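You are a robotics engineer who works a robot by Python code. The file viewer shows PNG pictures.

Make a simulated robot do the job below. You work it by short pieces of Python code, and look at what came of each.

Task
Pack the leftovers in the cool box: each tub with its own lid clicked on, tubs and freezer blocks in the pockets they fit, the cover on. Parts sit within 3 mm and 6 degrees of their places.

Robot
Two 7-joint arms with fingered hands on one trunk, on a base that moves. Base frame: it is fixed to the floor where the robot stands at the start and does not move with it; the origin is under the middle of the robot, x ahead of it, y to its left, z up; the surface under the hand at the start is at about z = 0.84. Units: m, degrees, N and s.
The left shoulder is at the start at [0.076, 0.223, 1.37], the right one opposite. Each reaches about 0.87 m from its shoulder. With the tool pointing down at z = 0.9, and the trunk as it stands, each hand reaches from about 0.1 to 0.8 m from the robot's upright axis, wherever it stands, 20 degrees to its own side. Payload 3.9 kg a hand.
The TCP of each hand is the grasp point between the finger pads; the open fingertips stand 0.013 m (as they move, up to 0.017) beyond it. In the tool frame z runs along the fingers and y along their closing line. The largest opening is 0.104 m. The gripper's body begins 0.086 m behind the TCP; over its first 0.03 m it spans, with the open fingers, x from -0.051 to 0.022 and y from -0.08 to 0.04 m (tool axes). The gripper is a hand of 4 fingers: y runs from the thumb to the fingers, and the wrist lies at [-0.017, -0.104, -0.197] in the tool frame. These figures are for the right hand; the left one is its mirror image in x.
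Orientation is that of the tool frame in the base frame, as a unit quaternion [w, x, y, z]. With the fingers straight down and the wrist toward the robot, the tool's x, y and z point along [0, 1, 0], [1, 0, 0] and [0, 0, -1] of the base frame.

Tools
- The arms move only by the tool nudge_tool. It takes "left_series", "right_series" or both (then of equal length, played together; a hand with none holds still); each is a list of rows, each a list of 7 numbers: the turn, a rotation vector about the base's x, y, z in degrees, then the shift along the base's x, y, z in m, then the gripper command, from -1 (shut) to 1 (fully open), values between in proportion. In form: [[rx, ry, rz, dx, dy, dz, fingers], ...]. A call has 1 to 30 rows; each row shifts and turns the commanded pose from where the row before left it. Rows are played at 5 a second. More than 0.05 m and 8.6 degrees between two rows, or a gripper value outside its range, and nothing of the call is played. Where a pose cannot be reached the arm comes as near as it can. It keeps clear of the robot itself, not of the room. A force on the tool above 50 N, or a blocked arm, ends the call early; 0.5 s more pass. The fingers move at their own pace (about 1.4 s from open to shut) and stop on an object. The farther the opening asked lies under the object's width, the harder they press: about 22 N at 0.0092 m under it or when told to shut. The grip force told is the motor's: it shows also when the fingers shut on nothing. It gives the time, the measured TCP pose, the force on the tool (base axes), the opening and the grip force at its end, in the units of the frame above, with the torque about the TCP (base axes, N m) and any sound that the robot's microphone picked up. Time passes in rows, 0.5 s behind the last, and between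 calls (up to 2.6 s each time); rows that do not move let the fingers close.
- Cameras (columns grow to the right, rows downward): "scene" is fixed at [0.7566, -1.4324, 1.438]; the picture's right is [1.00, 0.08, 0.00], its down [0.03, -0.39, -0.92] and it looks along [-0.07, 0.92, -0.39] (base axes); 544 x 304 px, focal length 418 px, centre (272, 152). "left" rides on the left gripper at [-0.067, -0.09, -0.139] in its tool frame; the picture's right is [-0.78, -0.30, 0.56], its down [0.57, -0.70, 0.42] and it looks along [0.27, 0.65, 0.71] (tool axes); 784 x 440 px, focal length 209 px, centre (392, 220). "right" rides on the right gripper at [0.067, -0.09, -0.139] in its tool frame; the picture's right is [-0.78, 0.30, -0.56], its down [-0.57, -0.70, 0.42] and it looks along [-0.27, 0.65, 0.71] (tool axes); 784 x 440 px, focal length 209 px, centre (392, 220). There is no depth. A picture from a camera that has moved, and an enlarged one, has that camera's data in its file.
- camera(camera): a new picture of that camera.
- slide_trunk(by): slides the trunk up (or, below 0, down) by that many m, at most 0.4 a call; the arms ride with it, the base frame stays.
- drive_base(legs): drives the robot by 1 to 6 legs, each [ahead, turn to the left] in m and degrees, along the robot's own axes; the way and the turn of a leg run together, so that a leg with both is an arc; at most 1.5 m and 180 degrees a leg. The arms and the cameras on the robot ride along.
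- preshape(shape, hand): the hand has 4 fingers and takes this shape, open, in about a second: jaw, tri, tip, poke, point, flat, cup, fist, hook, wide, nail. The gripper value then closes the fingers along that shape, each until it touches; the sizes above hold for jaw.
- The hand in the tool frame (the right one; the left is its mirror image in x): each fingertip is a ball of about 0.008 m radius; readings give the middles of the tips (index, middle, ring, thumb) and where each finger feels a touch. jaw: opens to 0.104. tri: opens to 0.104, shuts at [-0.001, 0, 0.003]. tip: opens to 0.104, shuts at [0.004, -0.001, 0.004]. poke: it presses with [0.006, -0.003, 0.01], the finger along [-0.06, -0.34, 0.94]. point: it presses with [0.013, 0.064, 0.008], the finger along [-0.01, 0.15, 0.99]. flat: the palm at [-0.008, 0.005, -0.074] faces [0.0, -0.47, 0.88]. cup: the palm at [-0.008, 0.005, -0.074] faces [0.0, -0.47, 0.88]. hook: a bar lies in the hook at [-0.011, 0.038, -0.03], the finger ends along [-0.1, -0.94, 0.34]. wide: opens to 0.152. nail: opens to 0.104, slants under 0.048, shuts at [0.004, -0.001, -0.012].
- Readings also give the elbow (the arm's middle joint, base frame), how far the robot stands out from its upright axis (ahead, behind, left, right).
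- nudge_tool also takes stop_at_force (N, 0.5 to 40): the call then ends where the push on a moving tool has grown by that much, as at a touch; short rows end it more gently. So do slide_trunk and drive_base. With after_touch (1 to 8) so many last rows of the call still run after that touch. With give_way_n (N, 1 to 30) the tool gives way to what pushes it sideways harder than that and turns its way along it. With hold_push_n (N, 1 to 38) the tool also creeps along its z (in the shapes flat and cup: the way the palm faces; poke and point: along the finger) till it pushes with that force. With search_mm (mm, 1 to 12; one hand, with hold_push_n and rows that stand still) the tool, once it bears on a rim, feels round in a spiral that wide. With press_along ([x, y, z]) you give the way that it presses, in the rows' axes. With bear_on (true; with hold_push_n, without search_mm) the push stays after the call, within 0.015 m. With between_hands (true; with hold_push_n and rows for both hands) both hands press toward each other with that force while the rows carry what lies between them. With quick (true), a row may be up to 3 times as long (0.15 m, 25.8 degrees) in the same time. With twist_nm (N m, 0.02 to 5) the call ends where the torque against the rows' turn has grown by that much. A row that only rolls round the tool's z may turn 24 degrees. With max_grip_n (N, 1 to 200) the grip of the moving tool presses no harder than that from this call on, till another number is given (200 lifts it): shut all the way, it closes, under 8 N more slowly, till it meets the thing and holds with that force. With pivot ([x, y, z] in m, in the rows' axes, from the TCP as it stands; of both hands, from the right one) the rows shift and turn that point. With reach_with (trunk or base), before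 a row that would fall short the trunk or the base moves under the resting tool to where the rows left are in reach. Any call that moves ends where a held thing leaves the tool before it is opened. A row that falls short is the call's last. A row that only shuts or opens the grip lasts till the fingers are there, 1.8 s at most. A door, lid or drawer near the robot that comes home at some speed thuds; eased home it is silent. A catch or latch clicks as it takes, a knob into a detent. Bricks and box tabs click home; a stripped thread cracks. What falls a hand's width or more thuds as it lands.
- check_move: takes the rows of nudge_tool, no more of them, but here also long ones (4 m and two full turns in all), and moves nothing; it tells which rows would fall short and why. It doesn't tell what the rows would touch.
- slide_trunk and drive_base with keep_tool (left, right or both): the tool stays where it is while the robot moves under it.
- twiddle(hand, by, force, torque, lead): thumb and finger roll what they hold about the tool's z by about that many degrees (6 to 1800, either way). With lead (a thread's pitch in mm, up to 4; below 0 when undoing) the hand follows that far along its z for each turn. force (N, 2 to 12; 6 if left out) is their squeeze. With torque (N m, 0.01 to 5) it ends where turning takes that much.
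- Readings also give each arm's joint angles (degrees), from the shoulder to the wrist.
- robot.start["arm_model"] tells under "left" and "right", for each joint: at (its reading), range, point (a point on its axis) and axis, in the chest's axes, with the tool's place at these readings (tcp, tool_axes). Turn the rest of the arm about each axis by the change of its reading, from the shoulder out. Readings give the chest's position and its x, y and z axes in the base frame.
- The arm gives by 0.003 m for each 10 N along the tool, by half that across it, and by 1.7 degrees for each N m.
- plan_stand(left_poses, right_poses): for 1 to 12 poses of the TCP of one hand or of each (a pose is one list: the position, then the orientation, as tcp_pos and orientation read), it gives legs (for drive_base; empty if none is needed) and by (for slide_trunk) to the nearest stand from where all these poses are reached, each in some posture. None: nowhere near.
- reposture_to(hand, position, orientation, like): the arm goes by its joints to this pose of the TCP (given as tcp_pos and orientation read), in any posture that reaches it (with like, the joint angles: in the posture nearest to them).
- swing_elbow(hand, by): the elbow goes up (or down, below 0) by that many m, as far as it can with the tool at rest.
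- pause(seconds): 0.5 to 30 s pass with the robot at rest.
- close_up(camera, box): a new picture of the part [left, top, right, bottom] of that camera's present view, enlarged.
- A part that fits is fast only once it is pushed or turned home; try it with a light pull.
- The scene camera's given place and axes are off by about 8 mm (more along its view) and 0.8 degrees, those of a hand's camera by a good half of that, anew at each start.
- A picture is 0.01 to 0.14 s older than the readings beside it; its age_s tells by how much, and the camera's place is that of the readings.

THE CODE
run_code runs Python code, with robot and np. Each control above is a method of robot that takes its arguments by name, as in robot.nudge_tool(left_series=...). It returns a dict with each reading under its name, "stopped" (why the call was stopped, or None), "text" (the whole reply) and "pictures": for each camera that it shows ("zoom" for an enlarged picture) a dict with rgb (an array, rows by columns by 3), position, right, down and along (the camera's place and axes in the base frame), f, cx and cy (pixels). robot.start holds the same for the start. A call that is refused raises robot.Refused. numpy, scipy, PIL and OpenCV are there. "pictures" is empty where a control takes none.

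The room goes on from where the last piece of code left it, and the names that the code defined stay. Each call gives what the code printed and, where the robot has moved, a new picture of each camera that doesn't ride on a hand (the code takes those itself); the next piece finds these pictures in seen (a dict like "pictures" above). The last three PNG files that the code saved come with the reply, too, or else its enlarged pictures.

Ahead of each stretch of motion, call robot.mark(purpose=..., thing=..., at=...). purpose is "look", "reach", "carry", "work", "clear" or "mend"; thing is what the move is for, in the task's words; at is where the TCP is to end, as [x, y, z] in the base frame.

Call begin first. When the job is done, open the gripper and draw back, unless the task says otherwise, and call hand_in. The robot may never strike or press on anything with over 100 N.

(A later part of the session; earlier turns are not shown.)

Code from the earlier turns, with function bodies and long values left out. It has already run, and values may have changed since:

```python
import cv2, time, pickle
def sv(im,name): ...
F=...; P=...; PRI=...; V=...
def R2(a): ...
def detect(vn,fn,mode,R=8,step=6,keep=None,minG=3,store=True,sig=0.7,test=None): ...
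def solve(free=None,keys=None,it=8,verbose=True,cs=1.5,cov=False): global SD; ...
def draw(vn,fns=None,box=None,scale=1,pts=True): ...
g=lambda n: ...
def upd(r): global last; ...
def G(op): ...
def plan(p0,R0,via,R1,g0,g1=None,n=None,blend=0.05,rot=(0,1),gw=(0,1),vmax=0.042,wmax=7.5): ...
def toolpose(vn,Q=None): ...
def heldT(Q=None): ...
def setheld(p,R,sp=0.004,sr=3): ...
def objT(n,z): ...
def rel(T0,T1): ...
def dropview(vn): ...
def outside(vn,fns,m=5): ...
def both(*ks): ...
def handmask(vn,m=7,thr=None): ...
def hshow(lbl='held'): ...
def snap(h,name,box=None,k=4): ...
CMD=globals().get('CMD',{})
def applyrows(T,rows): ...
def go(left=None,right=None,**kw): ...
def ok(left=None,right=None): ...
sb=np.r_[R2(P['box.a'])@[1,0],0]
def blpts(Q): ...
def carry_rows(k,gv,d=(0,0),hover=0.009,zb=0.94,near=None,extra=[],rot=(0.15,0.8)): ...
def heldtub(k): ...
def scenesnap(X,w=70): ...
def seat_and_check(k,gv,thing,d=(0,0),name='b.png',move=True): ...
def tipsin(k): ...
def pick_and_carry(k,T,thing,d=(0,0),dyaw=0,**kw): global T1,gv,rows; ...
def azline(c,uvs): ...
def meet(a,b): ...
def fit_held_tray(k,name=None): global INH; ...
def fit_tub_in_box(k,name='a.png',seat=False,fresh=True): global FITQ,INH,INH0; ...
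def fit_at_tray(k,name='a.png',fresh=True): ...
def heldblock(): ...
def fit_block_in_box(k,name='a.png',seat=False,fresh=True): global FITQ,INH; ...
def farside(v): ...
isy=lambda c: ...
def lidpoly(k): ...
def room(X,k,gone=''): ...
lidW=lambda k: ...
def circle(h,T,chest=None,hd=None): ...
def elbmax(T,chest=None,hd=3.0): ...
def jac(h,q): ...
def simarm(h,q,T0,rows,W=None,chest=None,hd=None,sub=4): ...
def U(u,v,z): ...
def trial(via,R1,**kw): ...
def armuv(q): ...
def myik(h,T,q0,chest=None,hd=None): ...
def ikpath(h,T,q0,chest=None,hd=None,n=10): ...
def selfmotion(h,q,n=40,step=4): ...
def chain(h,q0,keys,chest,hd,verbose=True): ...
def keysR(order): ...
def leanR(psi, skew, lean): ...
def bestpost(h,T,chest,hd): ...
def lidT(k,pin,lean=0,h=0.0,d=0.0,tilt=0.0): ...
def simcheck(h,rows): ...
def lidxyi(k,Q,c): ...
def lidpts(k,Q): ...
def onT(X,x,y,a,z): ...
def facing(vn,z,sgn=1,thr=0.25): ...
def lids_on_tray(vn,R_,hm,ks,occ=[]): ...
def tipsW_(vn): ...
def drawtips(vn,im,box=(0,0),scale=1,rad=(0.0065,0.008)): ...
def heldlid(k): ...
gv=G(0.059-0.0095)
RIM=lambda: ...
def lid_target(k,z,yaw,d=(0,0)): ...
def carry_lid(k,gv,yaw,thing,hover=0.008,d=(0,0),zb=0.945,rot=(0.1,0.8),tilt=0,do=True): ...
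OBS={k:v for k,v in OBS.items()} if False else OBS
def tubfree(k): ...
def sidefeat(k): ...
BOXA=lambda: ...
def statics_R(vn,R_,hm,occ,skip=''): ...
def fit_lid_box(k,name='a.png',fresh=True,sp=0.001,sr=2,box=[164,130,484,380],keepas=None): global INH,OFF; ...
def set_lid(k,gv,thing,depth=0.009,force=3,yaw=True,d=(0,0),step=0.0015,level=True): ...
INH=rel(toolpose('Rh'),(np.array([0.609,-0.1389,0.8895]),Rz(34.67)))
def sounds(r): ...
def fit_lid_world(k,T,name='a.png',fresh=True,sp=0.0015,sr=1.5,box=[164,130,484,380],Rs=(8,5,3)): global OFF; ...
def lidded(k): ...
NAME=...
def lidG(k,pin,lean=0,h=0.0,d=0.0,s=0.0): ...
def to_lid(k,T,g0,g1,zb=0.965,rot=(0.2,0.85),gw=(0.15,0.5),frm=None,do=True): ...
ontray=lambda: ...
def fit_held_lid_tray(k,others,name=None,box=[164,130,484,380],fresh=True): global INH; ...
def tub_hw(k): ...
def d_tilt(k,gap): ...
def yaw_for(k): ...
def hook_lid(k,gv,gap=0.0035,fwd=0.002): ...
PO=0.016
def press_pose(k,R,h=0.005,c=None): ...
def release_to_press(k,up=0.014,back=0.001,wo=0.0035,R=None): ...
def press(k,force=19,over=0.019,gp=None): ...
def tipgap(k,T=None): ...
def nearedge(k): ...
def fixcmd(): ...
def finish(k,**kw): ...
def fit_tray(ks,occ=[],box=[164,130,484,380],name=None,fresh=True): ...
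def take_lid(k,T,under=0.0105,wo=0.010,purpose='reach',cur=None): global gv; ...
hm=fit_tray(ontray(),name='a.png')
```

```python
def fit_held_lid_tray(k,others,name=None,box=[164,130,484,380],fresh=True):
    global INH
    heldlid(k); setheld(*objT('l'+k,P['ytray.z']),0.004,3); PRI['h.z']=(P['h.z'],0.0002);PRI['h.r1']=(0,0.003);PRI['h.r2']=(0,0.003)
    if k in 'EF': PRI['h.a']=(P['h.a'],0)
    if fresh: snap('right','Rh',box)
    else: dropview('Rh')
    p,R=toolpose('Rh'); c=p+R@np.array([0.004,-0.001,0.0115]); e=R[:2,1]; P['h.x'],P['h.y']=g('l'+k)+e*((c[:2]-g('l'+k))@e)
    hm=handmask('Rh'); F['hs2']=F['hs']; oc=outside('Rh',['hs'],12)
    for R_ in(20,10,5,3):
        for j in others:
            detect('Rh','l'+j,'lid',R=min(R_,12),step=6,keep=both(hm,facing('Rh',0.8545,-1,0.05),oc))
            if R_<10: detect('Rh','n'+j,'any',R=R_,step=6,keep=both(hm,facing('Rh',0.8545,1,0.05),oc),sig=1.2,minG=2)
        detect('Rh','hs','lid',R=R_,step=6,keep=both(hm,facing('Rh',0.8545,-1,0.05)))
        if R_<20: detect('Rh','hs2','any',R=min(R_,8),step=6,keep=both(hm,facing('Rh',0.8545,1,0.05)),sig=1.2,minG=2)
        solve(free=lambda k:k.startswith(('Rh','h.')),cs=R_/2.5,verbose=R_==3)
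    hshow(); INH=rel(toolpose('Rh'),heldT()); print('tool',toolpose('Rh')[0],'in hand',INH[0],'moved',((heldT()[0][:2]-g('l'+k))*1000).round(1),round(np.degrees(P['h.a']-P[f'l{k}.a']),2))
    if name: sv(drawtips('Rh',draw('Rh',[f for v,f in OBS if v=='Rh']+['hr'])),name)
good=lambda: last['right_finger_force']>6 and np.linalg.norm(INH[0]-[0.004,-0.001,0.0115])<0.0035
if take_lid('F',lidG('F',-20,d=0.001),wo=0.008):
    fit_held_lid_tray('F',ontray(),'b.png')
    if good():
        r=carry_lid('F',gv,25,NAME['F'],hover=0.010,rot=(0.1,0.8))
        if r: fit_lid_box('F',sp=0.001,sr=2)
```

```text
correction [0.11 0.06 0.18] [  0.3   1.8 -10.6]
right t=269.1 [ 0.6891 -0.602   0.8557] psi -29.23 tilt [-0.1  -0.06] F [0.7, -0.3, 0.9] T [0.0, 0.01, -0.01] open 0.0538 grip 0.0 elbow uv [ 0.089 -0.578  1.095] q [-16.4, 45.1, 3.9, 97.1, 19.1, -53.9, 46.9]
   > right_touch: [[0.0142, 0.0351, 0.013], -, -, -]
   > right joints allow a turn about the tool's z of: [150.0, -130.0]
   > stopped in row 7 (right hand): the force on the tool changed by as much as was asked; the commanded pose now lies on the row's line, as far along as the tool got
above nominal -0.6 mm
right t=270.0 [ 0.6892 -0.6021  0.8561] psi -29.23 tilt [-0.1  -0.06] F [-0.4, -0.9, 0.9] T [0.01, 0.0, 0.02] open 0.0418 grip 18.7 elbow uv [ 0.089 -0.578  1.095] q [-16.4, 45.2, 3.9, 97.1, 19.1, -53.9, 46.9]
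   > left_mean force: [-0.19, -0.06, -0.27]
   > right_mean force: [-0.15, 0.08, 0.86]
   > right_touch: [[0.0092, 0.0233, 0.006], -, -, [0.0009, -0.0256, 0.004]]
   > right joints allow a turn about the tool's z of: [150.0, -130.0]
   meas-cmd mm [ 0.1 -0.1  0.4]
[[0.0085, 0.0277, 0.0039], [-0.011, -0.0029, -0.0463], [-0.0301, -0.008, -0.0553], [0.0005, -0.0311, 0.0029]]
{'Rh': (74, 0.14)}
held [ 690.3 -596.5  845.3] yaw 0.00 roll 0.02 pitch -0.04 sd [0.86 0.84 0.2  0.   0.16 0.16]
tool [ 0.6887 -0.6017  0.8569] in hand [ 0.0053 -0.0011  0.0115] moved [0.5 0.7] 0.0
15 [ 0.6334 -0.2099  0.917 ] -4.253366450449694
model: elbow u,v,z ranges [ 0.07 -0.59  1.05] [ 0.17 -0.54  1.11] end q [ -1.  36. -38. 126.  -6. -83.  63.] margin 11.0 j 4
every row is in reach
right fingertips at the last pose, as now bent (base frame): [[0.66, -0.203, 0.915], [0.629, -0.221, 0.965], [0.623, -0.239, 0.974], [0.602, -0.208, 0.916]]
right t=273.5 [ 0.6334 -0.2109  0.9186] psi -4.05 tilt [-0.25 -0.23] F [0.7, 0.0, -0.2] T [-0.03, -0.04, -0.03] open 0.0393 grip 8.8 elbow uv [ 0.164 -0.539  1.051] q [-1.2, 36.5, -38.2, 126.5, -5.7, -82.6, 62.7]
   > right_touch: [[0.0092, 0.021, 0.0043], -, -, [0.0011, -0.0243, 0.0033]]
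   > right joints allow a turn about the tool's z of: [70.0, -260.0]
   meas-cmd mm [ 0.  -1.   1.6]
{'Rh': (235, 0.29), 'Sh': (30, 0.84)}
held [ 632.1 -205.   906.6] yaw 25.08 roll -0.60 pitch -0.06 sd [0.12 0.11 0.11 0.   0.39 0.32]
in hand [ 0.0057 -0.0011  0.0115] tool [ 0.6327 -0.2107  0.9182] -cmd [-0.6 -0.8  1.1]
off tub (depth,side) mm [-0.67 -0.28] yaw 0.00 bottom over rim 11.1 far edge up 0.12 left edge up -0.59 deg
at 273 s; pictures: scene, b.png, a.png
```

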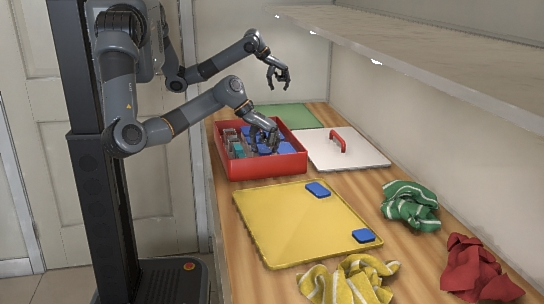

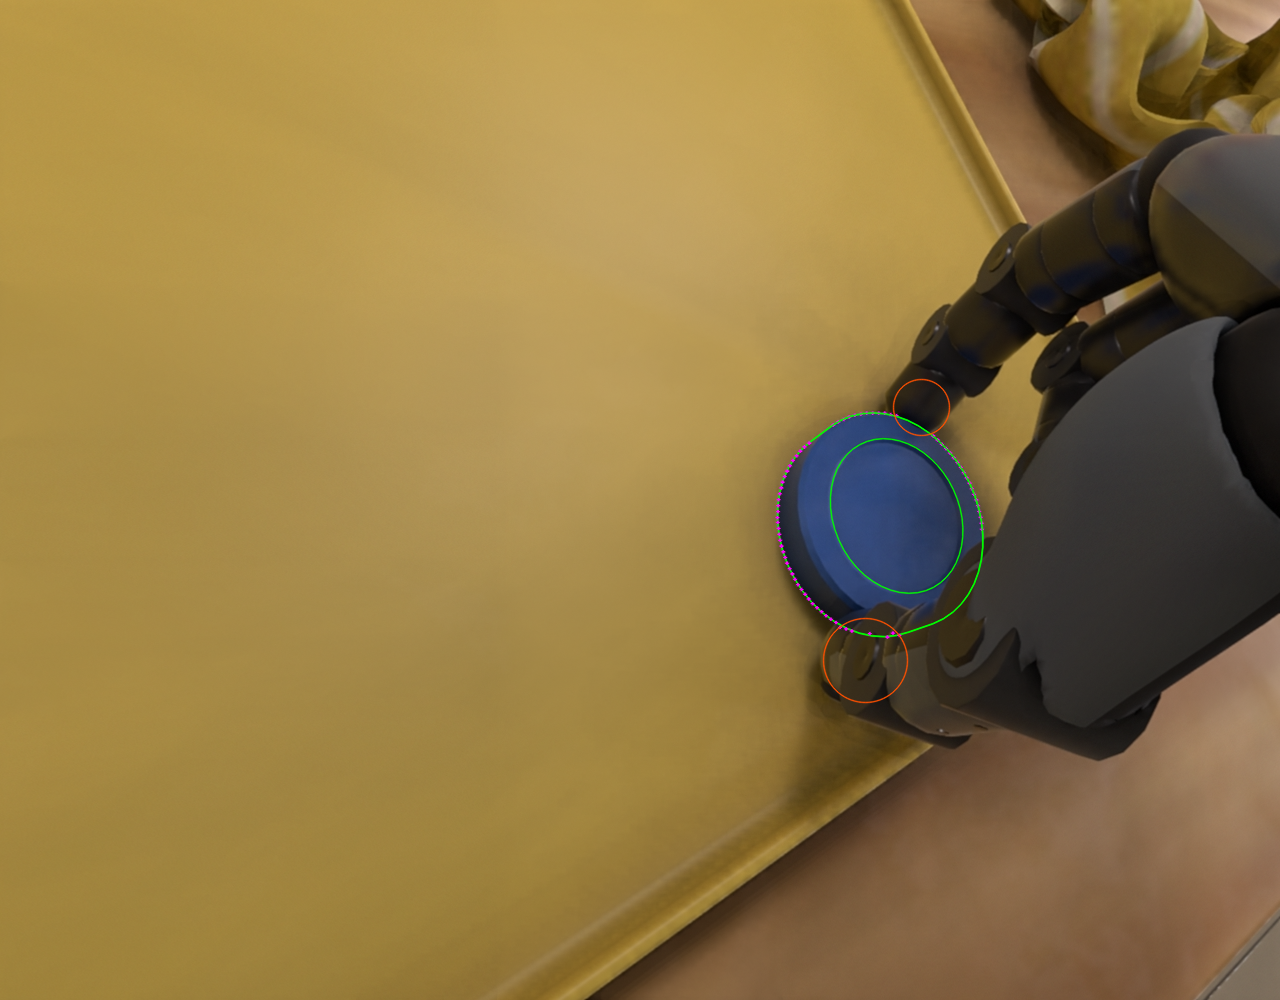

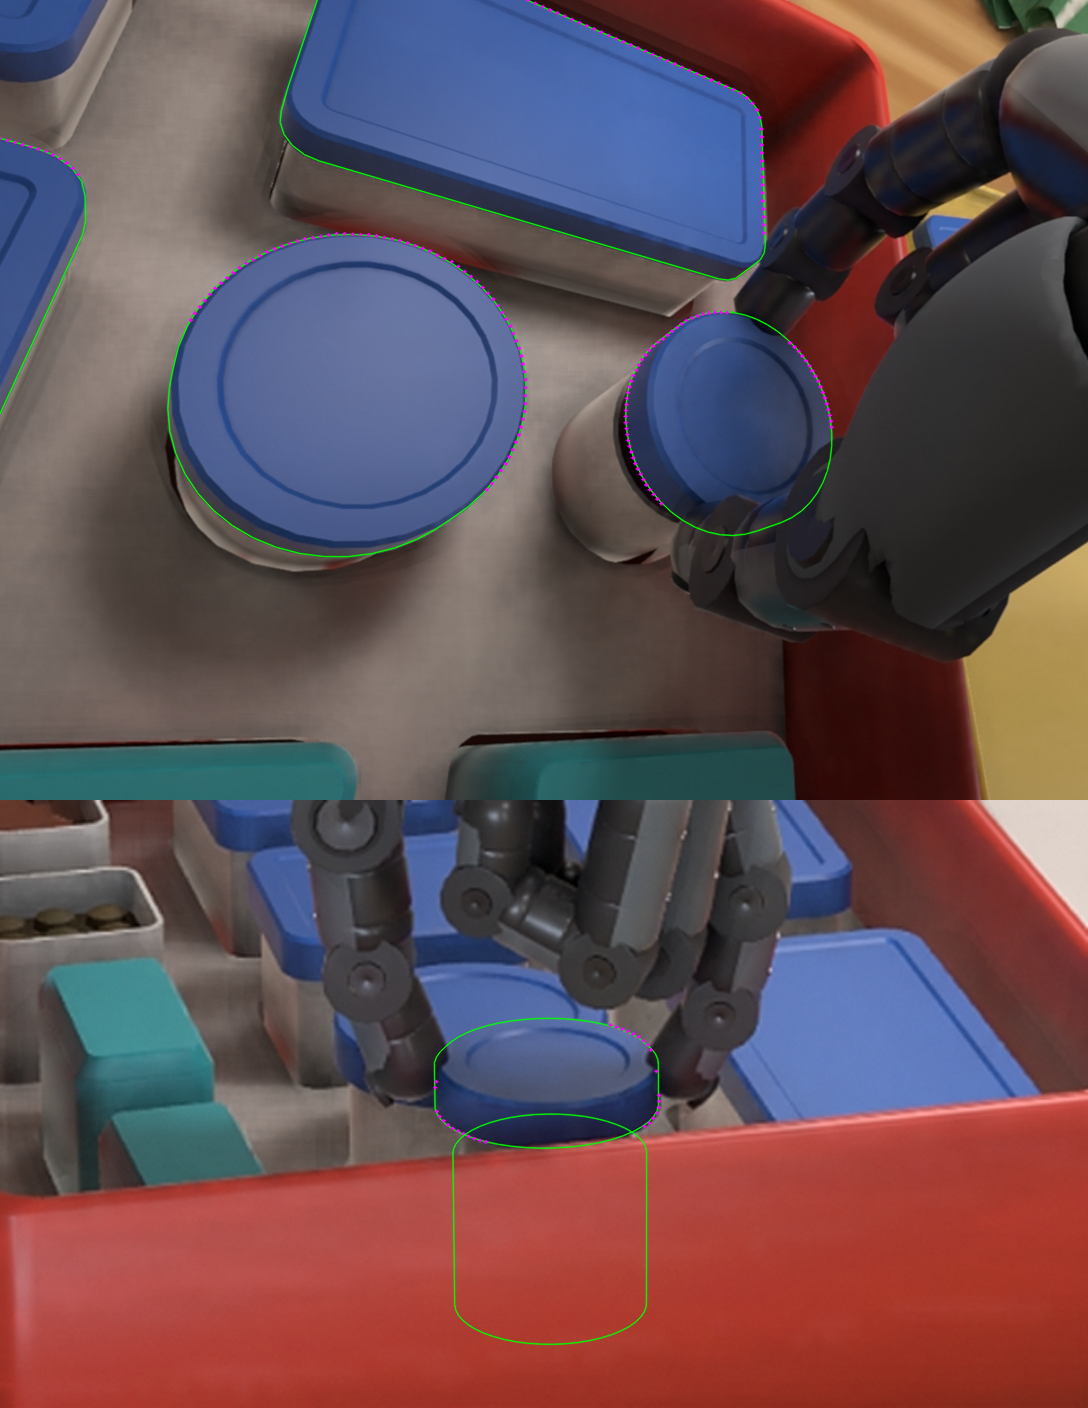

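```python
r=set_lid('F',gv,NAME['F'],depth=0.008,step=0.0017); fit_lid_box('F',sp=0.0007,sr=1.0)
```

```text
corr [0.52 0.31 0.  ] [ 0.6  0.4 -7.7]
right t=275.5 [ 0.6335 -0.2088  0.9004] psi -3.97 tilt [-0.31  0.34] F [0.6, 0.2, 1.8] T [0.04, 0.0, 0.02] open 0.0393 grip 9.1 elbow uv [ 0.155 -0.535  1.049] q [-2.1, 36.1, -38.8, 124.1, -6.8, -79.4, 63.5]
   > right_touch: [[0.008, 0.0209, 0.0047], -, -, [0.0011, -0.0242, 0.0031]]
   > right joints allow a turn about the tool's z of: [70.0, -260.0]
   meas-cmd mm [-0.5  0.7  2.6]
{'Rh': (230, 0.21), 'Sh': (17, 0.42)}
held [ 632.8 -204.3  889.6] yaw 25.07 roll -0.23 pitch -0.45 sd [0.13 0.1  0.13 0.   0.34 0.46]
in hand [ 0.0051 -0.001   0.011 ] tool [ 0.6334 -0.2095  0.9006] -cmd [-0.6  0.   2.7]
off tub (depth,side) mm [0.2  0.23] yaw 0.00 bottom over rim -5.9 far edge up 0.47 left edge up -0.18 deg
at 276 s; pictures: scene, a.png
```

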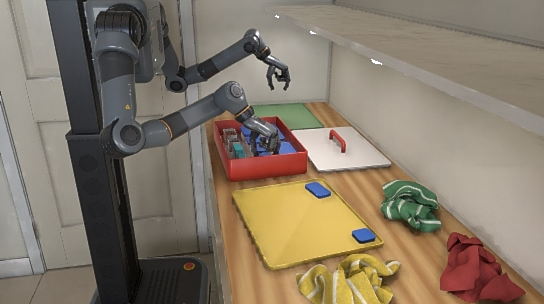

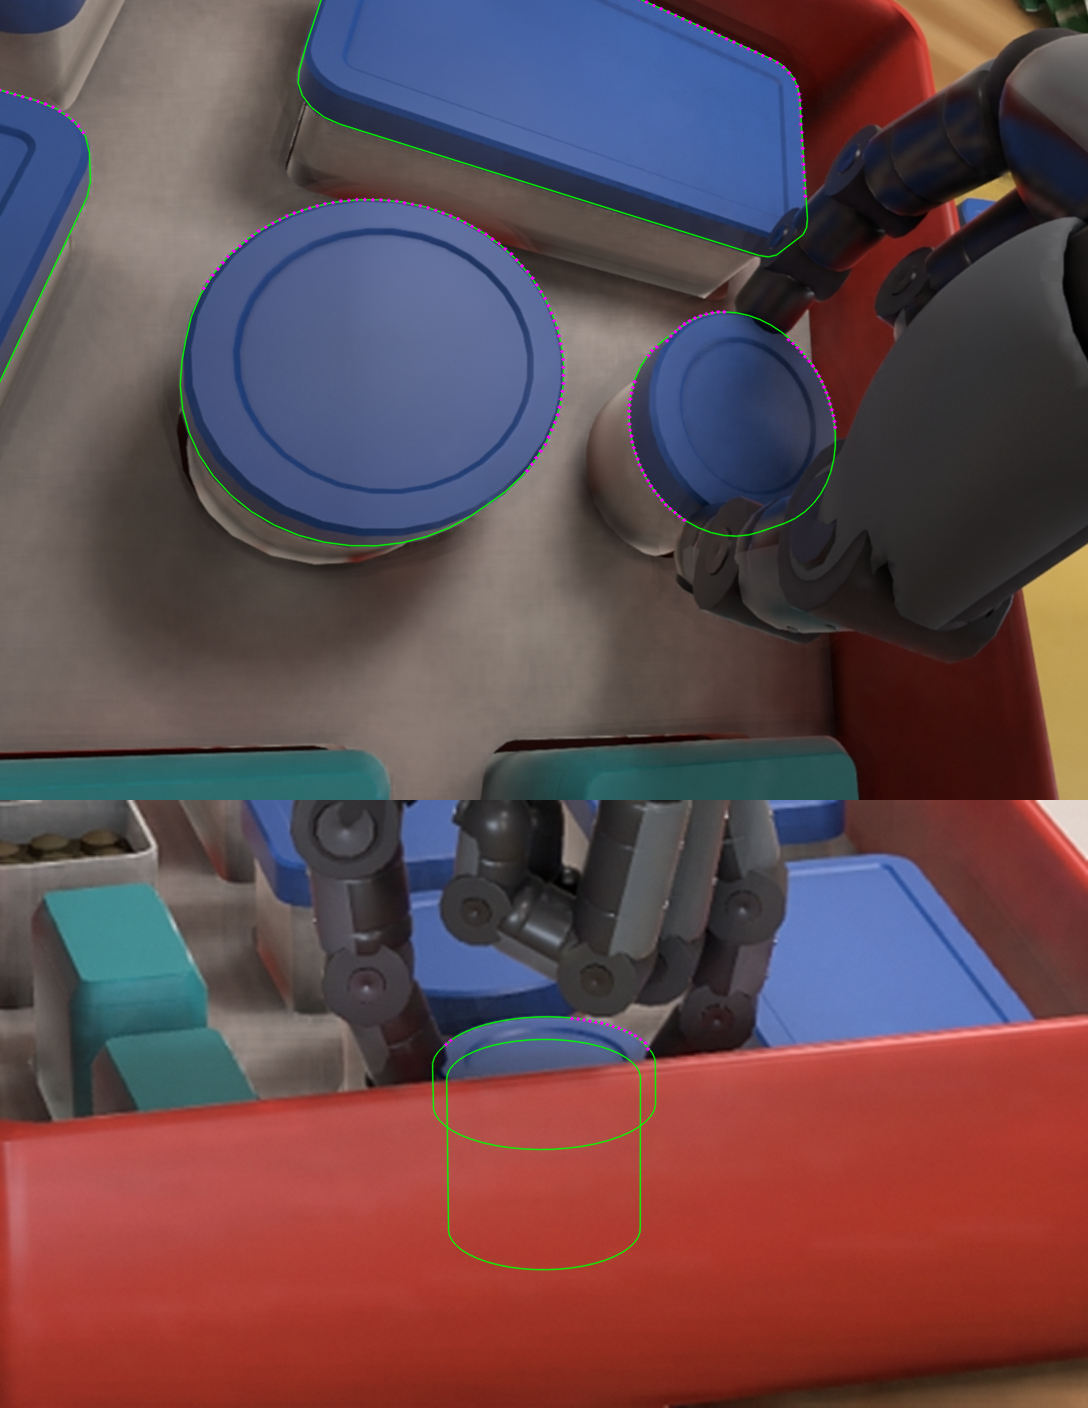

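```python
PO=0.007
def press_pose(k,R,h=0.005,c=None):
    c=g('t'+k) if c is None else c
    return np.r_[c,RIM()-0.0061+P['lid.h']+0.0116+h]-R@np.array([0.006,-0.003,0])*[1,1,0],R
print(finish('F',up=0.014,back=0.0005,wo=0.004))
```

```text
right t=278.4 [ 0.6343 -0.2114  0.9148] psi -3.97 tilt [0.25 0.23] F [0.2, -0.3, -0.4] T [0.0, 0.02, -0.01] open 0.0099 grip 2.9 elbow uv [ 0.16  -0.539  1.05 ] q [-1.4, 36.2, -37.5, 126.0, -4.9, -82.0, 62.2]
   > right joints allow a turn about the tool's z of: [70.0, -260.0]
   meas-cmd mm [-1.5 -0.6  1.4]
{'Rh': (239, 0.22), 'Sh': (13, 0.44)}
held [ 632.1 -204.4  889.7] yaw 25.07 roll -0.34 pitch -1.04 sd [0.09 0.14 0.2  0.   1.08 0.57]
tool [ 0.6345 -0.2113  0.9153] -cmd [-1.3 -0.6  1.9]
off tub (depth,side) mm [-0.47  0.36] yaw 0.00 bottom over rim -5.76 far edge up 1.07 left edge up -0.23 deg
right t=280.9 [ 0.6369 -0.2095  0.9093] psi -3.97 tilt [0.17 0.16] F [2.0, -0.5, 3.6] T [0.04, -0.04, -0.02] open 0.0083 grip 0.0 elbow uv [ 0.16  -0.539  1.048] q [-1.4, 35.7, -37.8, 124.8, -5.4, -81.1, 62.2]
   > right_touch: [[0.0069, 0.0107, 0.0125], -, -, [0.0041, -0.0147, 0.0131]]
   > right joints allow a turn about the tool's z of: [70.0, -260.0]
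   > heard: snap
   > stopped in row 10 (right hand): the force on the tool changed by as much as was asked; the commanded pose now lies on the row's line, as far along as the tool got
['heard: snap'] [[0.0089, 0.0098, 0.0038], [-0.0115, -0.0036, -0.0464], [-0.0301, -0.0066, -0.0538], [-0.0005, -0.0105, 0.0028]]
{'Rh': (242, 0.27), 'Sh': (11, 0.27)}
held [ 632.1 -204.1  888.4] yaw 25.07 roll -0.40 pitch -1.39 sd [0.11 0.11 0.16 0.   0.63 0.55]
tool [ 0.6361 -0.2104  0.9097] -cmd [-0.8 -0.9  0.4]
off tub (depth,side) mm [-0.41  0.57] yaw 0.00 bottom over rim -7.05 far edge up 1.43 left edge up -0.25 deg
True
at 281 s; pictures: scene, b.png, a.png
```

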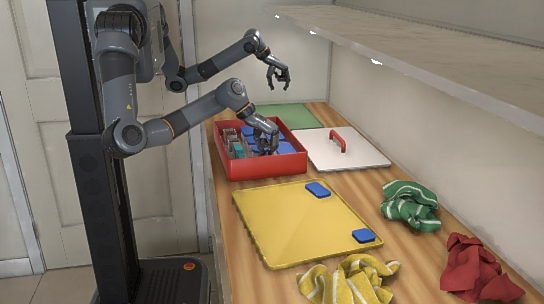

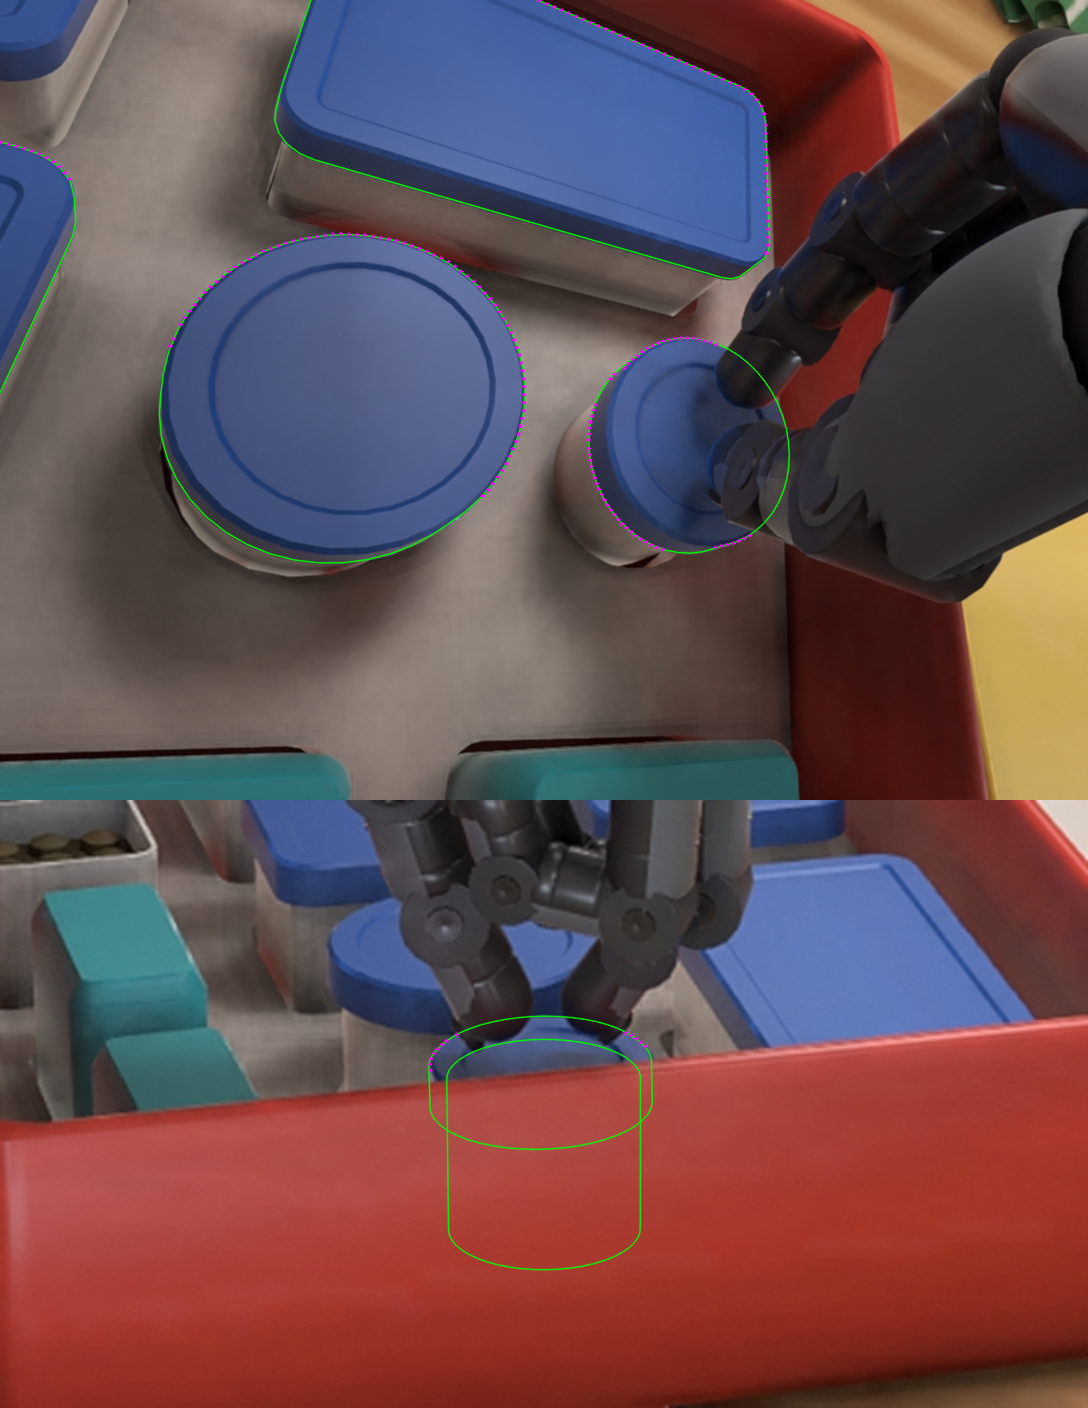

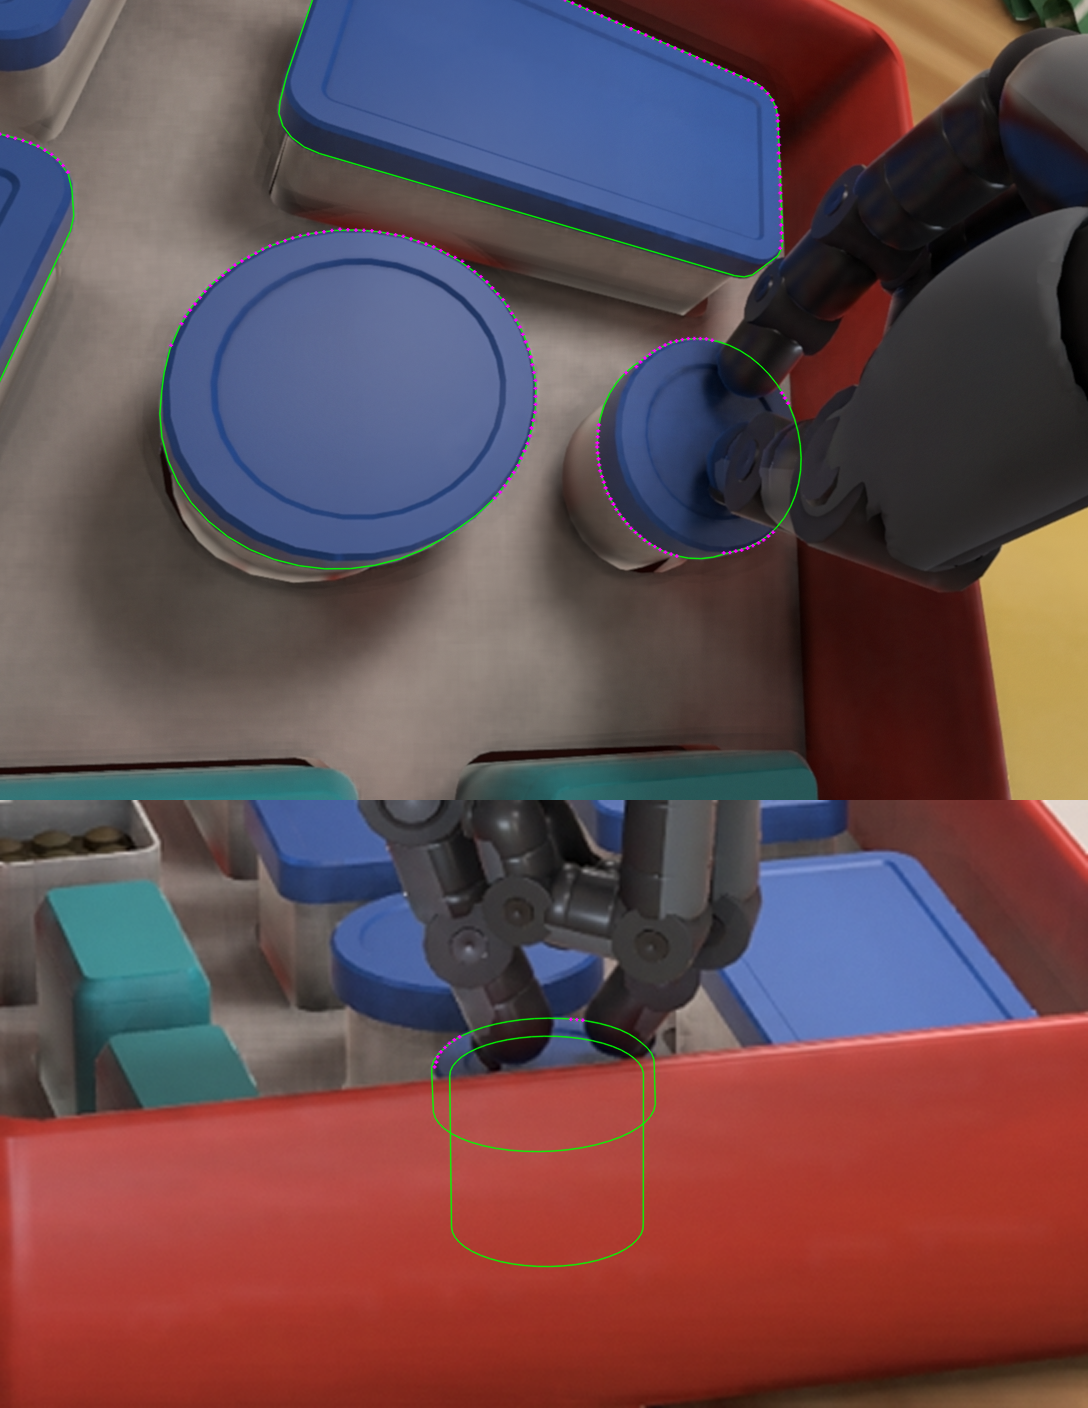

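```python
pinG=np.degrees(P['lG.a'])-90
def to_lid(k,T,g0,g1,zb=0.965,rot=(0.2,0.85),gw=(0.15,0.5),do=True):
    T0=CMD['right']; e=T[0]-T0[0]; e[2]=0; e/=np.linalg.norm(e)
    s0=(T0[0][:2]-g('box'))@sb[:2]; Lw=(-0.187-0.035-s0)/(e@sb); pw=np.r_[(T0[0]+e*Lw)[:2],zb]
    via=[np.r_[T0[0][:2],zb]]+([pw] if np.linalg.norm(pw[:2]-T[0][:2])>0.03 else [])+[T[0]+[0,0,0.045],T[0]]
    rows=plan(*T0,via,T[1],g0,g1,blend=0.03,rot=rot,gw=gw); print(len(rows)); simcheck('right',rows)
    if not ok(right=rows) or not do: return rows
    robot.mark(purpose='reach',thing=NAME[k],at=T[0].tolist()); return go(right=rows)
TG=lidG('G',pinG,d=-0.003); Th=lidG('G',pinG,h=0.014,d=-0.003)
rows=to_lid('G',Th,G(PO),G(0.046+0.007),do=False)
# clearance of thumb, fingers and camera to the box along the way
def boxclear(rows,T0,pts):
    worst=9
    for i in range(1,len(rows)+1):
        p,R=applyrows(T0,rows[:i]); X=p+np.array(pts)@R.T; ds=(X[:,:2]-g('box'))@R2(BOXA())
        ex=np.maximum(np.abs(ds)-[0.129,0.187],0); dz=np.maximum(X[:,2]-0.918,0); d=np.sqrt((ex**2).sum(1)+dz**2)
        if i>3: worst=min(worst,d.min())
    return worst
print('box clearance',boxclear(rows,CMD['right'],[[0,-0.04,0.012],[0,-0.05,-0.02],[0.01,0.04,0.012],[-0.04,0.02,-0.025],[0,-0.06,-0.06],[0.067,-0.09,-0.12]]))
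```

```text
10
model: elbow u,v,z ranges [ 0.16 -0.6   1.05] [ 0.23 -0.54  1.11] end q [ 13.  47. -23.  93.  42. -50.  10.] margin 15.0 j 4
every row is in reach
right fingertips at the last pose, as now bent (base frame): [[0.804, -0.33, 0.865], [0.799, -0.352, 0.915], [0.804, -0.371, 0.923], [0.788, -0.345, 0.866]]
box clearance 0.03508190019551449
at 281 s; pictures: scene
```

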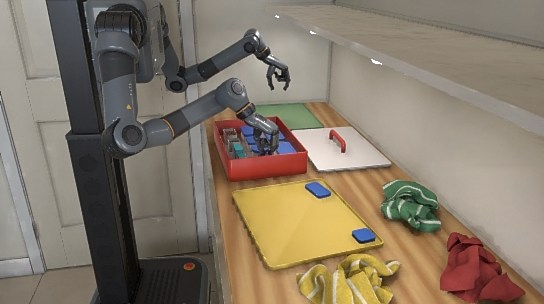

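```python
r=to_lid('G',Th,G(PO),G(0.046+0.007))
hm=fit_tray(ontray(),name='a.png'); tipgap('G'); tipgap('G',TG)
```

```text
10
model: elbow u,v,z ranges [ 0.16 -0.6   1.05] [ 0.23 -0.54  1.11] end q [ 13.  47. -23.  93.  42. -50.  10.] margin 15.0 j 4
every row is in reach
right fingertips at the last pose, as now bent (base frame): [[0.804, -0.33, 0.865], [0.799, -0.352, 0.915], [0.804, -0.371, 0.923], [0.788, -0.345, 0.866]]
right t=283.3 [ 0.7977 -0.3401  0.8708] psi 23.83 tilt [ 0.45 -0.15] F [-0.2, -0.2, 0.1] T [-0.01, 0.01, 0.02] open 0.0528 grip 0.1 elbow uv [ 0.226 -0.584  1.099] q [12.5, 46.4, -22.6, 93.0, 41.5, -51.1, 9.8]
   > right joints allow a turn about the tool's z of: [150.0, -90.0]
   meas-cmd mm [-2.1 -0.9  0.5]
{'Rh': (117, 0.12)}
tool [ 0.7991 -0.3407  0.8696] - cmd [-0.7 -1.5 -0.7] - meas [ 1.4 -0.6 -1.2] sd [0.36 0.35 0.26]
tip centres from own lid [ 6.9 16.4] room [(np.float64(11.8), 'rim'), (np.float64(69.9), 'rim')] height [18.7 21. ]
tip centres from own lid [ 8.4 14.9] room [(np.float64(10.5), 'rim'), (np.float64(68.8), 'rim')] height [5.7 7.5]
at 283 s; pictures: scene, a.png
```

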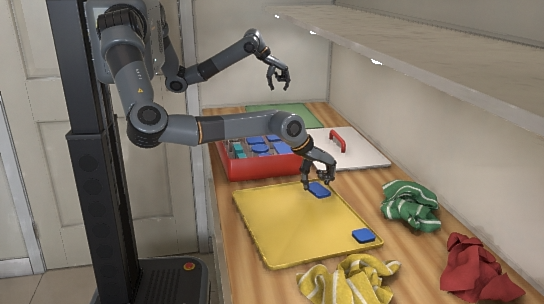

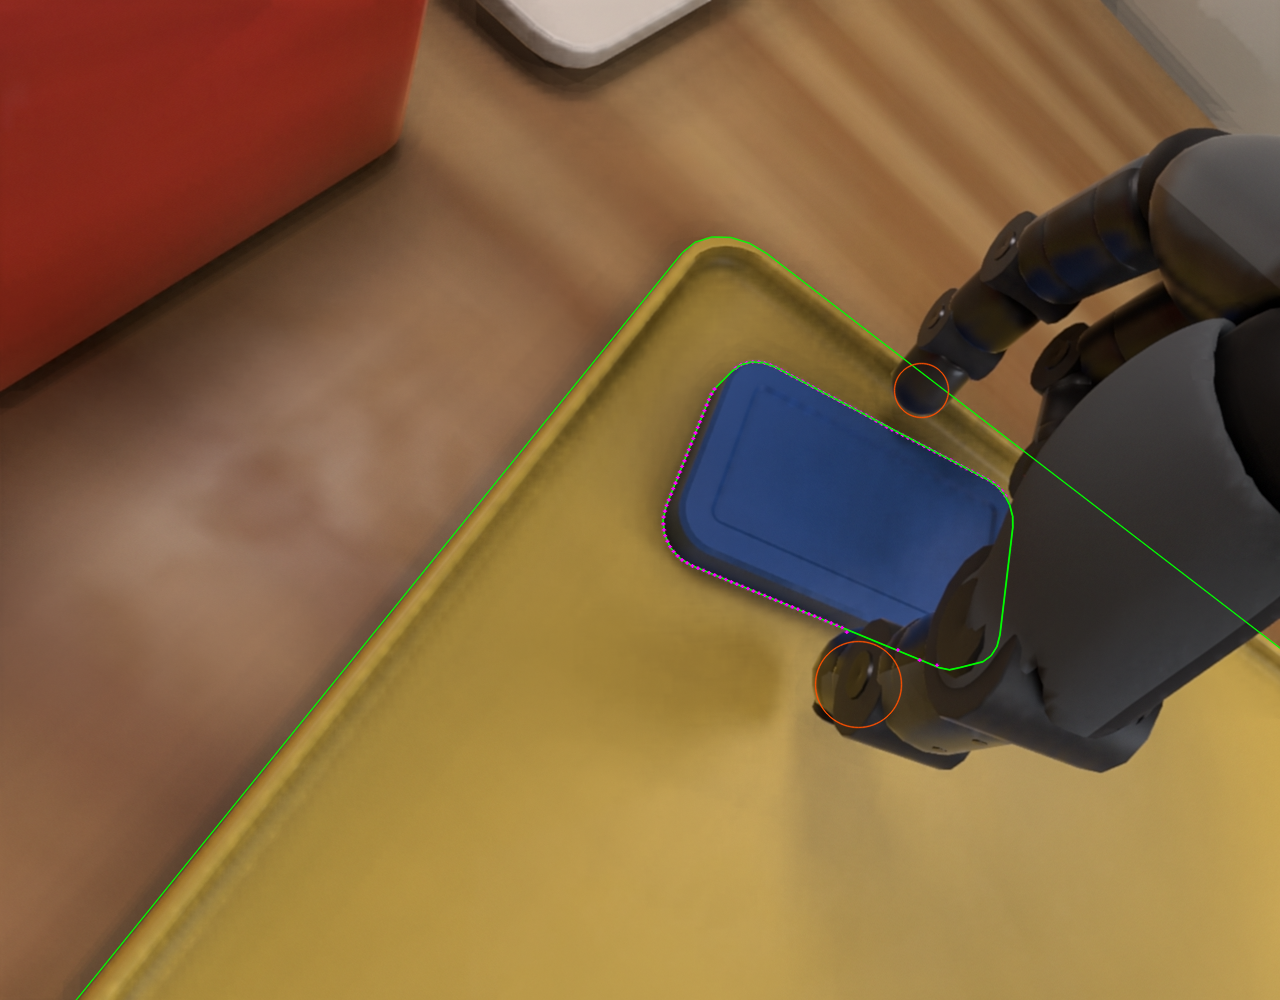

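```python
if take_lid('G',TG,wo=0.007):
    fit_held_lid_tray('G',ontray(),'b.png')
    if good():
        print(yaw_for('G')); r=carry_lid('G',gv,yaw_for('G'),NAME['G'],hover=0.011,d=(0.002,0),rot=(0.1,0.8))
        if r: fit_lid_box('G',sp=0.001,sr=2)
```

```text
correction [ 0.47 -0.14 -0.02] [  0.7   1.5 -13.3]
right t=285.3 [ 0.7991 -0.3387  0.8576] psi 23.67 tilt [-0.25  0.03] F [-0.6, -0.9, 0.6] T [0.0, -0.06, 0.01] open 0.0531 grip 0.1 elbow uv [ 0.223 -0.582  1.093] q [12.3, 45.2, -23.2, 91.2, 41.0, -48.8, 9.2]
   > right joints allow a turn about the tool's z of: [150.0, -90.0]
   > stopped in row 7 (right hand): the force on the tool changed by as much as was asked; the commanded pose now lies on the row's line, as far along as the tool got
above nominal 1.3 mm
right t=286.2 [ 0.7998 -0.3398  0.8575] psi 23.67 tilt [-0.25  0.03] F [-0.4, 0.2, 0.7] T [-0.01, 0.02, -0.01] open 0.042 grip 18.2 elbow uv [ 0.225 -0.579  1.093] q [12.3, 45.3, -23.2, 91.2, 41.1, -48.8, 9.1]
   > left_mean force: [-0.05, 0.09, -0.39]
   > right_mean force: [0.26, 0.23, 0.8]
   > right_touch: [[0.0091, 0.0215, 0.0037], -, -, [0.0011, -0.0263, 0.0044]]
   > right joints allow a turn about the tool's z of: [150.0, -90.0]
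   meas-cmd mm [ 0.7 -1.1 -0.1]
[[0.0091, 0.0261, 0.0043], [-0.0115, -0.0036, -0.0464], [-0.03, -0.007, -0.0553], [-0.0006, -0.0311, 0.0035]]
{'Rh': (94, 0.17)}
held [ 795.2 -334.5  845.3] yaw 122.47 roll -0.01 pitch -0.05 sd [0.84 0.86 0.2  0.21 0.17 0.16]
tool [ 0.7989 -0.3386  0.8564] in hand [ 0.0052 -0.0018  0.0111] moved [-4.4 -0.9] -0.14
109.0741985235629
17 [0.4864 0.0006 0.9175] 10.311127566948654
model: elbow u,v,z ranges [ 0.19 -0.59  1.01] [ 0.23 -0.42  1.1 ] end q [  8.  14. -71. 118. -24. -95.  70.] margin 13.0 j 4
every row is in reach
right fingertips at the last pose, as now bent (base frame): [[0.511, 0.013, 0.912], [0.484, -0.012, 0.962], [0.484, -0.031, 0.971], [0.456, -0.007, 0.913]]
right t=289.6 [ 0.533  -0.0539  0.9543] psi 10.30 tilt [-0.32 -0.03] F [0.5, 0.1, -0.3] T [0.03, -0.01, 0.02] open 0.0335 grip 0.1 elbow uv [ 0.203 -0.458  1.017] q [6.8, 19.9, -61.0, 127.6, -18.5, -96.4, 61.0]
   > right joints allow a turn about the tool's z of: [40.0, -280.0]
   > stopped in row 15 (right hand): the held thing left the tool; the commanded pose is now the measured one
{'Rh': (286, 0.16)}
held [528.8 -49.2 943.4] yaw 107.50 roll -0.73 pitch -0.42 sd [0.52 0.96 0.94 0.79 1.93 1.87]
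in hand [ 0.005  -0.0032  0.0116] tool [ 0.5327 -0.0536  0.955 ] -cmd [-0.3  0.3  0.7]
off tub (depth,side) mm [ 26.71 -66.3 ] yaw -1.57 bottom over rim 47.9 far edge up 0.74 left edge up 0.41 deg
at 290 s; pictures: scene, b.png, a.png
```

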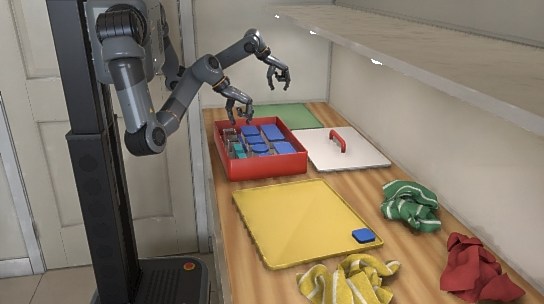

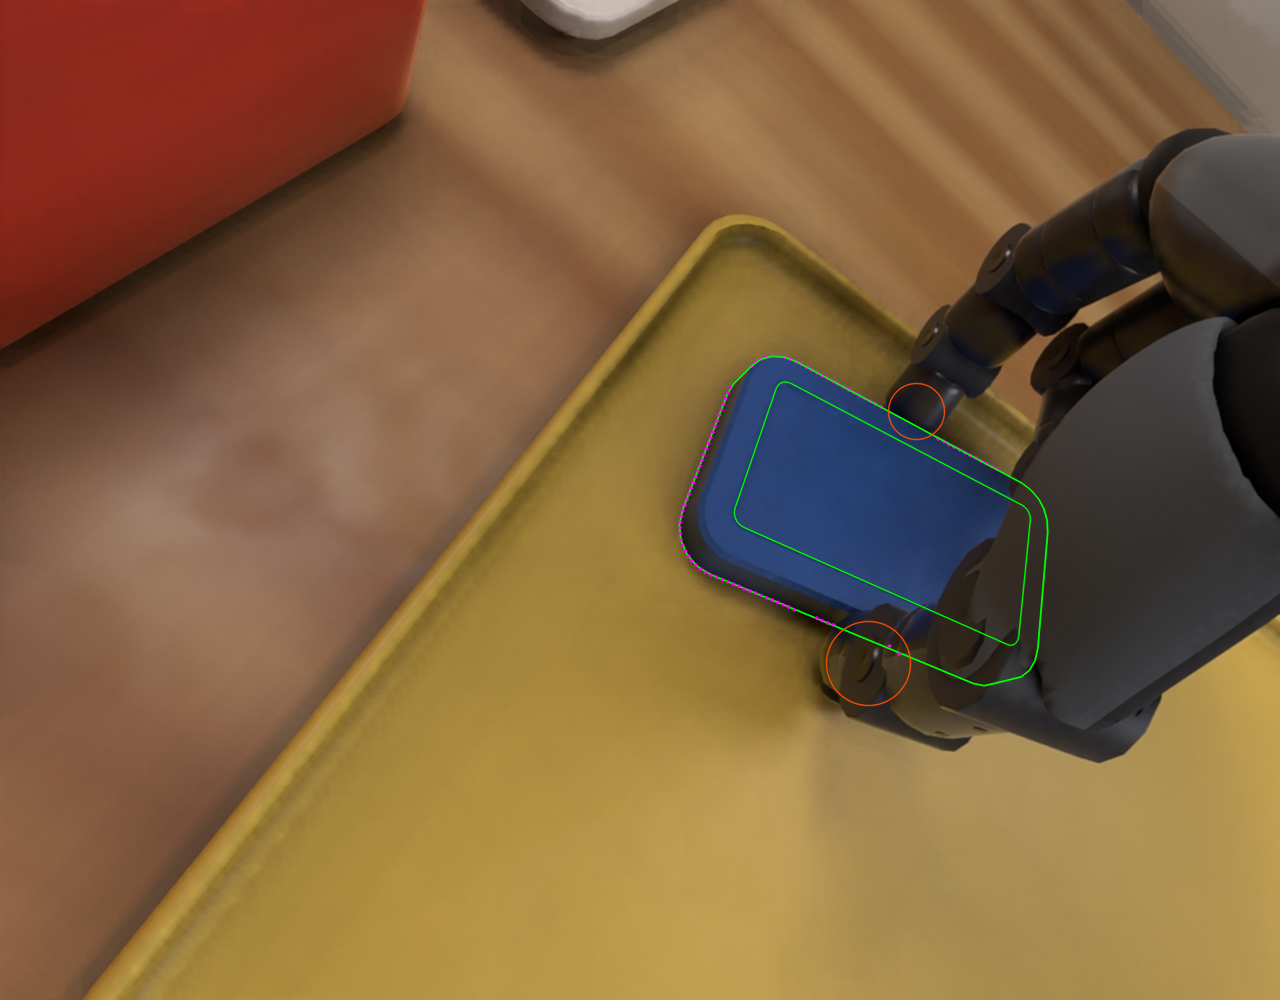

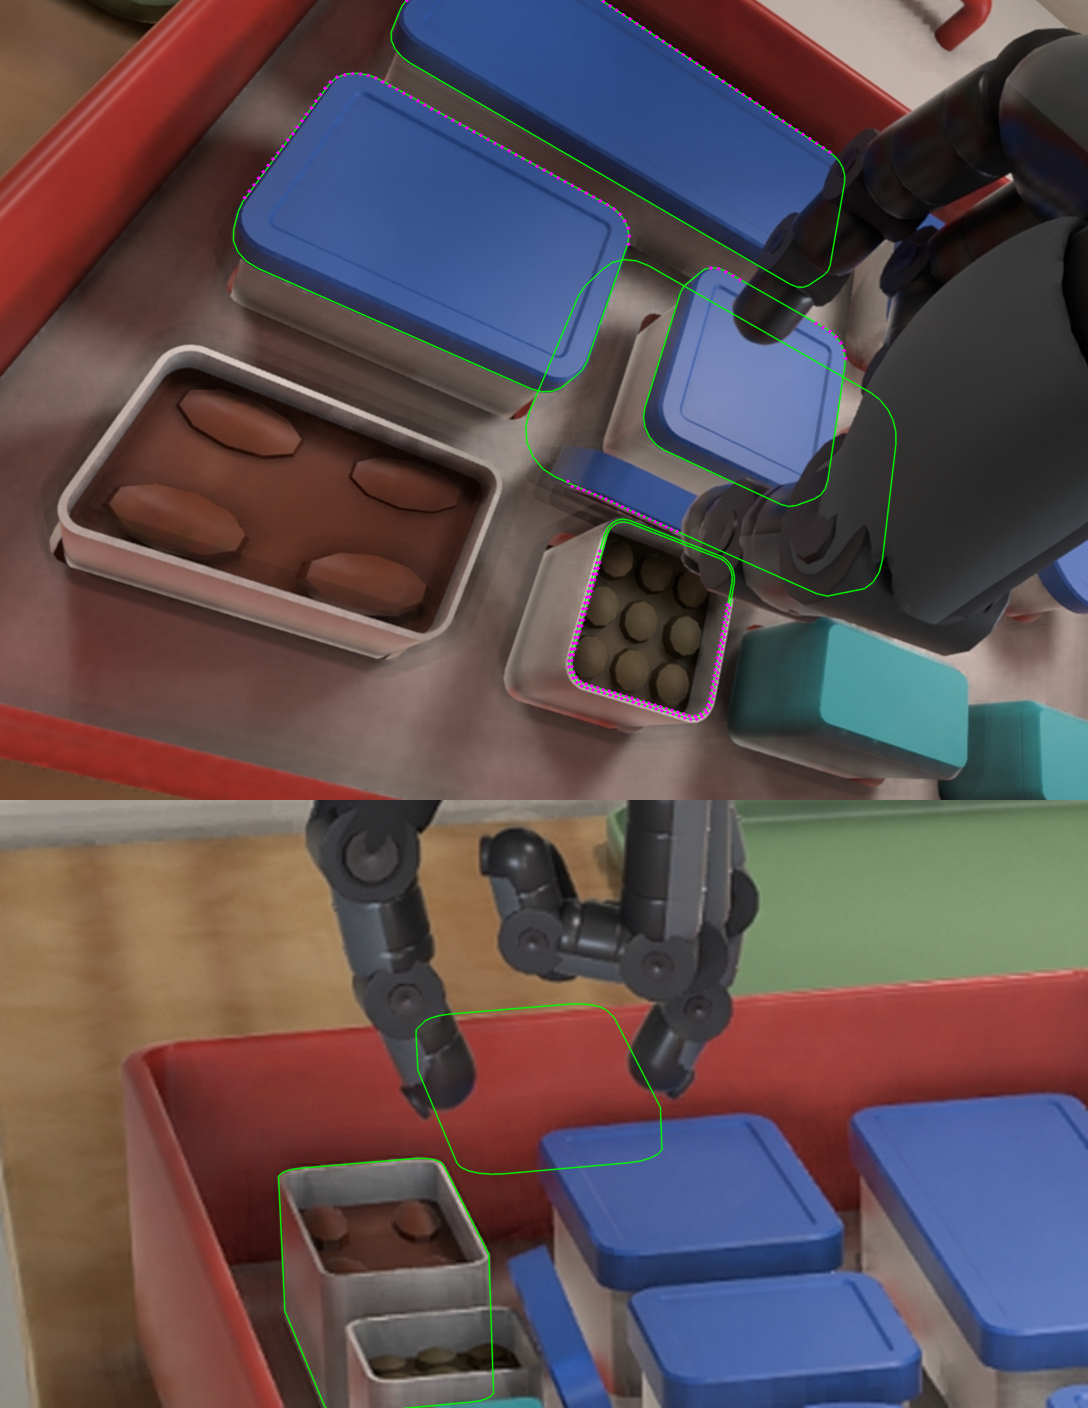

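```python
print(last['text'])
scenesnap(np.array([0.545,-0.075,0.89]),w=60); a2=draw('Sh',['uH','cD','cC','uG','sI'])
snap('right','Rh2',[290,190,470,340],6)
sv(cv2.resize(a2,None,fx=1.6,fy=1.6,interpolation=cv2.INTER_CUBIC),'a.png'); sv(V['Rh2']['rgb'],'b.png')
b=robot.camera(camera='left')['pictures']['left']['rgb']; sv(cv2.resize(b,None,fx=2,fy=2,interpolation=cv2.INTER_CUBIC),'c.png')
```

```text
time: 289.6
left_tcp_pos: [0.6428, 0.2798, 0.9948]
left_orientation: [0.001, 0.619, 0.785, 0.001]
left_force: [0.4, -0.2, 0.0]
left_wrist_torque: [-0.01, 0.0, 0.01]
left_opening: 0.0378
left_finger_force: 0.1
left_shape: tip
left_fingertips: [[-0.0087, 0.0251, 0.0036], [0.0106, -0.0038, -0.0463], [0.0302, -0.0066, -0.0536], [0.0001, -0.026, 0.0019]]
left_joint angles: [7.2, 22.8, -3.1, 116.8, 14.8, -84.8, 17.8]
left_elbow: [0.2262, 0.236, 1.0301]
right_tcp_pos: [0.533, -0.0539, 0.9543]
right_orientation: [0.002, 0.641, 0.768, 0.002]
right_force: [0.5, 0.1, -0.3]
right_wrist_torque: [0.03, -0.01, 0.02]
right_opening: 0.0335
right_finger_force: 0.1
right_shape: tip
right_fingertips: [[0.0087, 0.0252, 0.0043], [-0.0111, -0.0035, -0.0469], [-0.03, -0.007, -0.0553], [-0.0005, -0.0262, 0.0026]]
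right_joint angles: [6.8, 19.9, -61.0, 127.6, -18.5, -96.4, 61.0]
right_elbow: [0.3197, -0.3861, 1.0172]
right joints allow a turn about the tool's z of: [40.0, -280.0]
trunk travel left (down, up): [-0.746, 0.194]
robot x, y, heading: [0.1485, -0.1146, 9.6]
stands out: [0.606, 0.241, 0.398, 0.37]
chest position: [0.1492, -0.1174, 1.2939]
chest axes: [[0.985, 0.1728, -0.0007], [-0.1728, 0.985, 0.0019], [0.001, -0.0018, 1.0]]
stops so far: 3
stopped in row 15 (right hand): the held thing left the tool; the commanded pose is now the measured one
at 290 s; pictures: a.png, b.png, c.png
```

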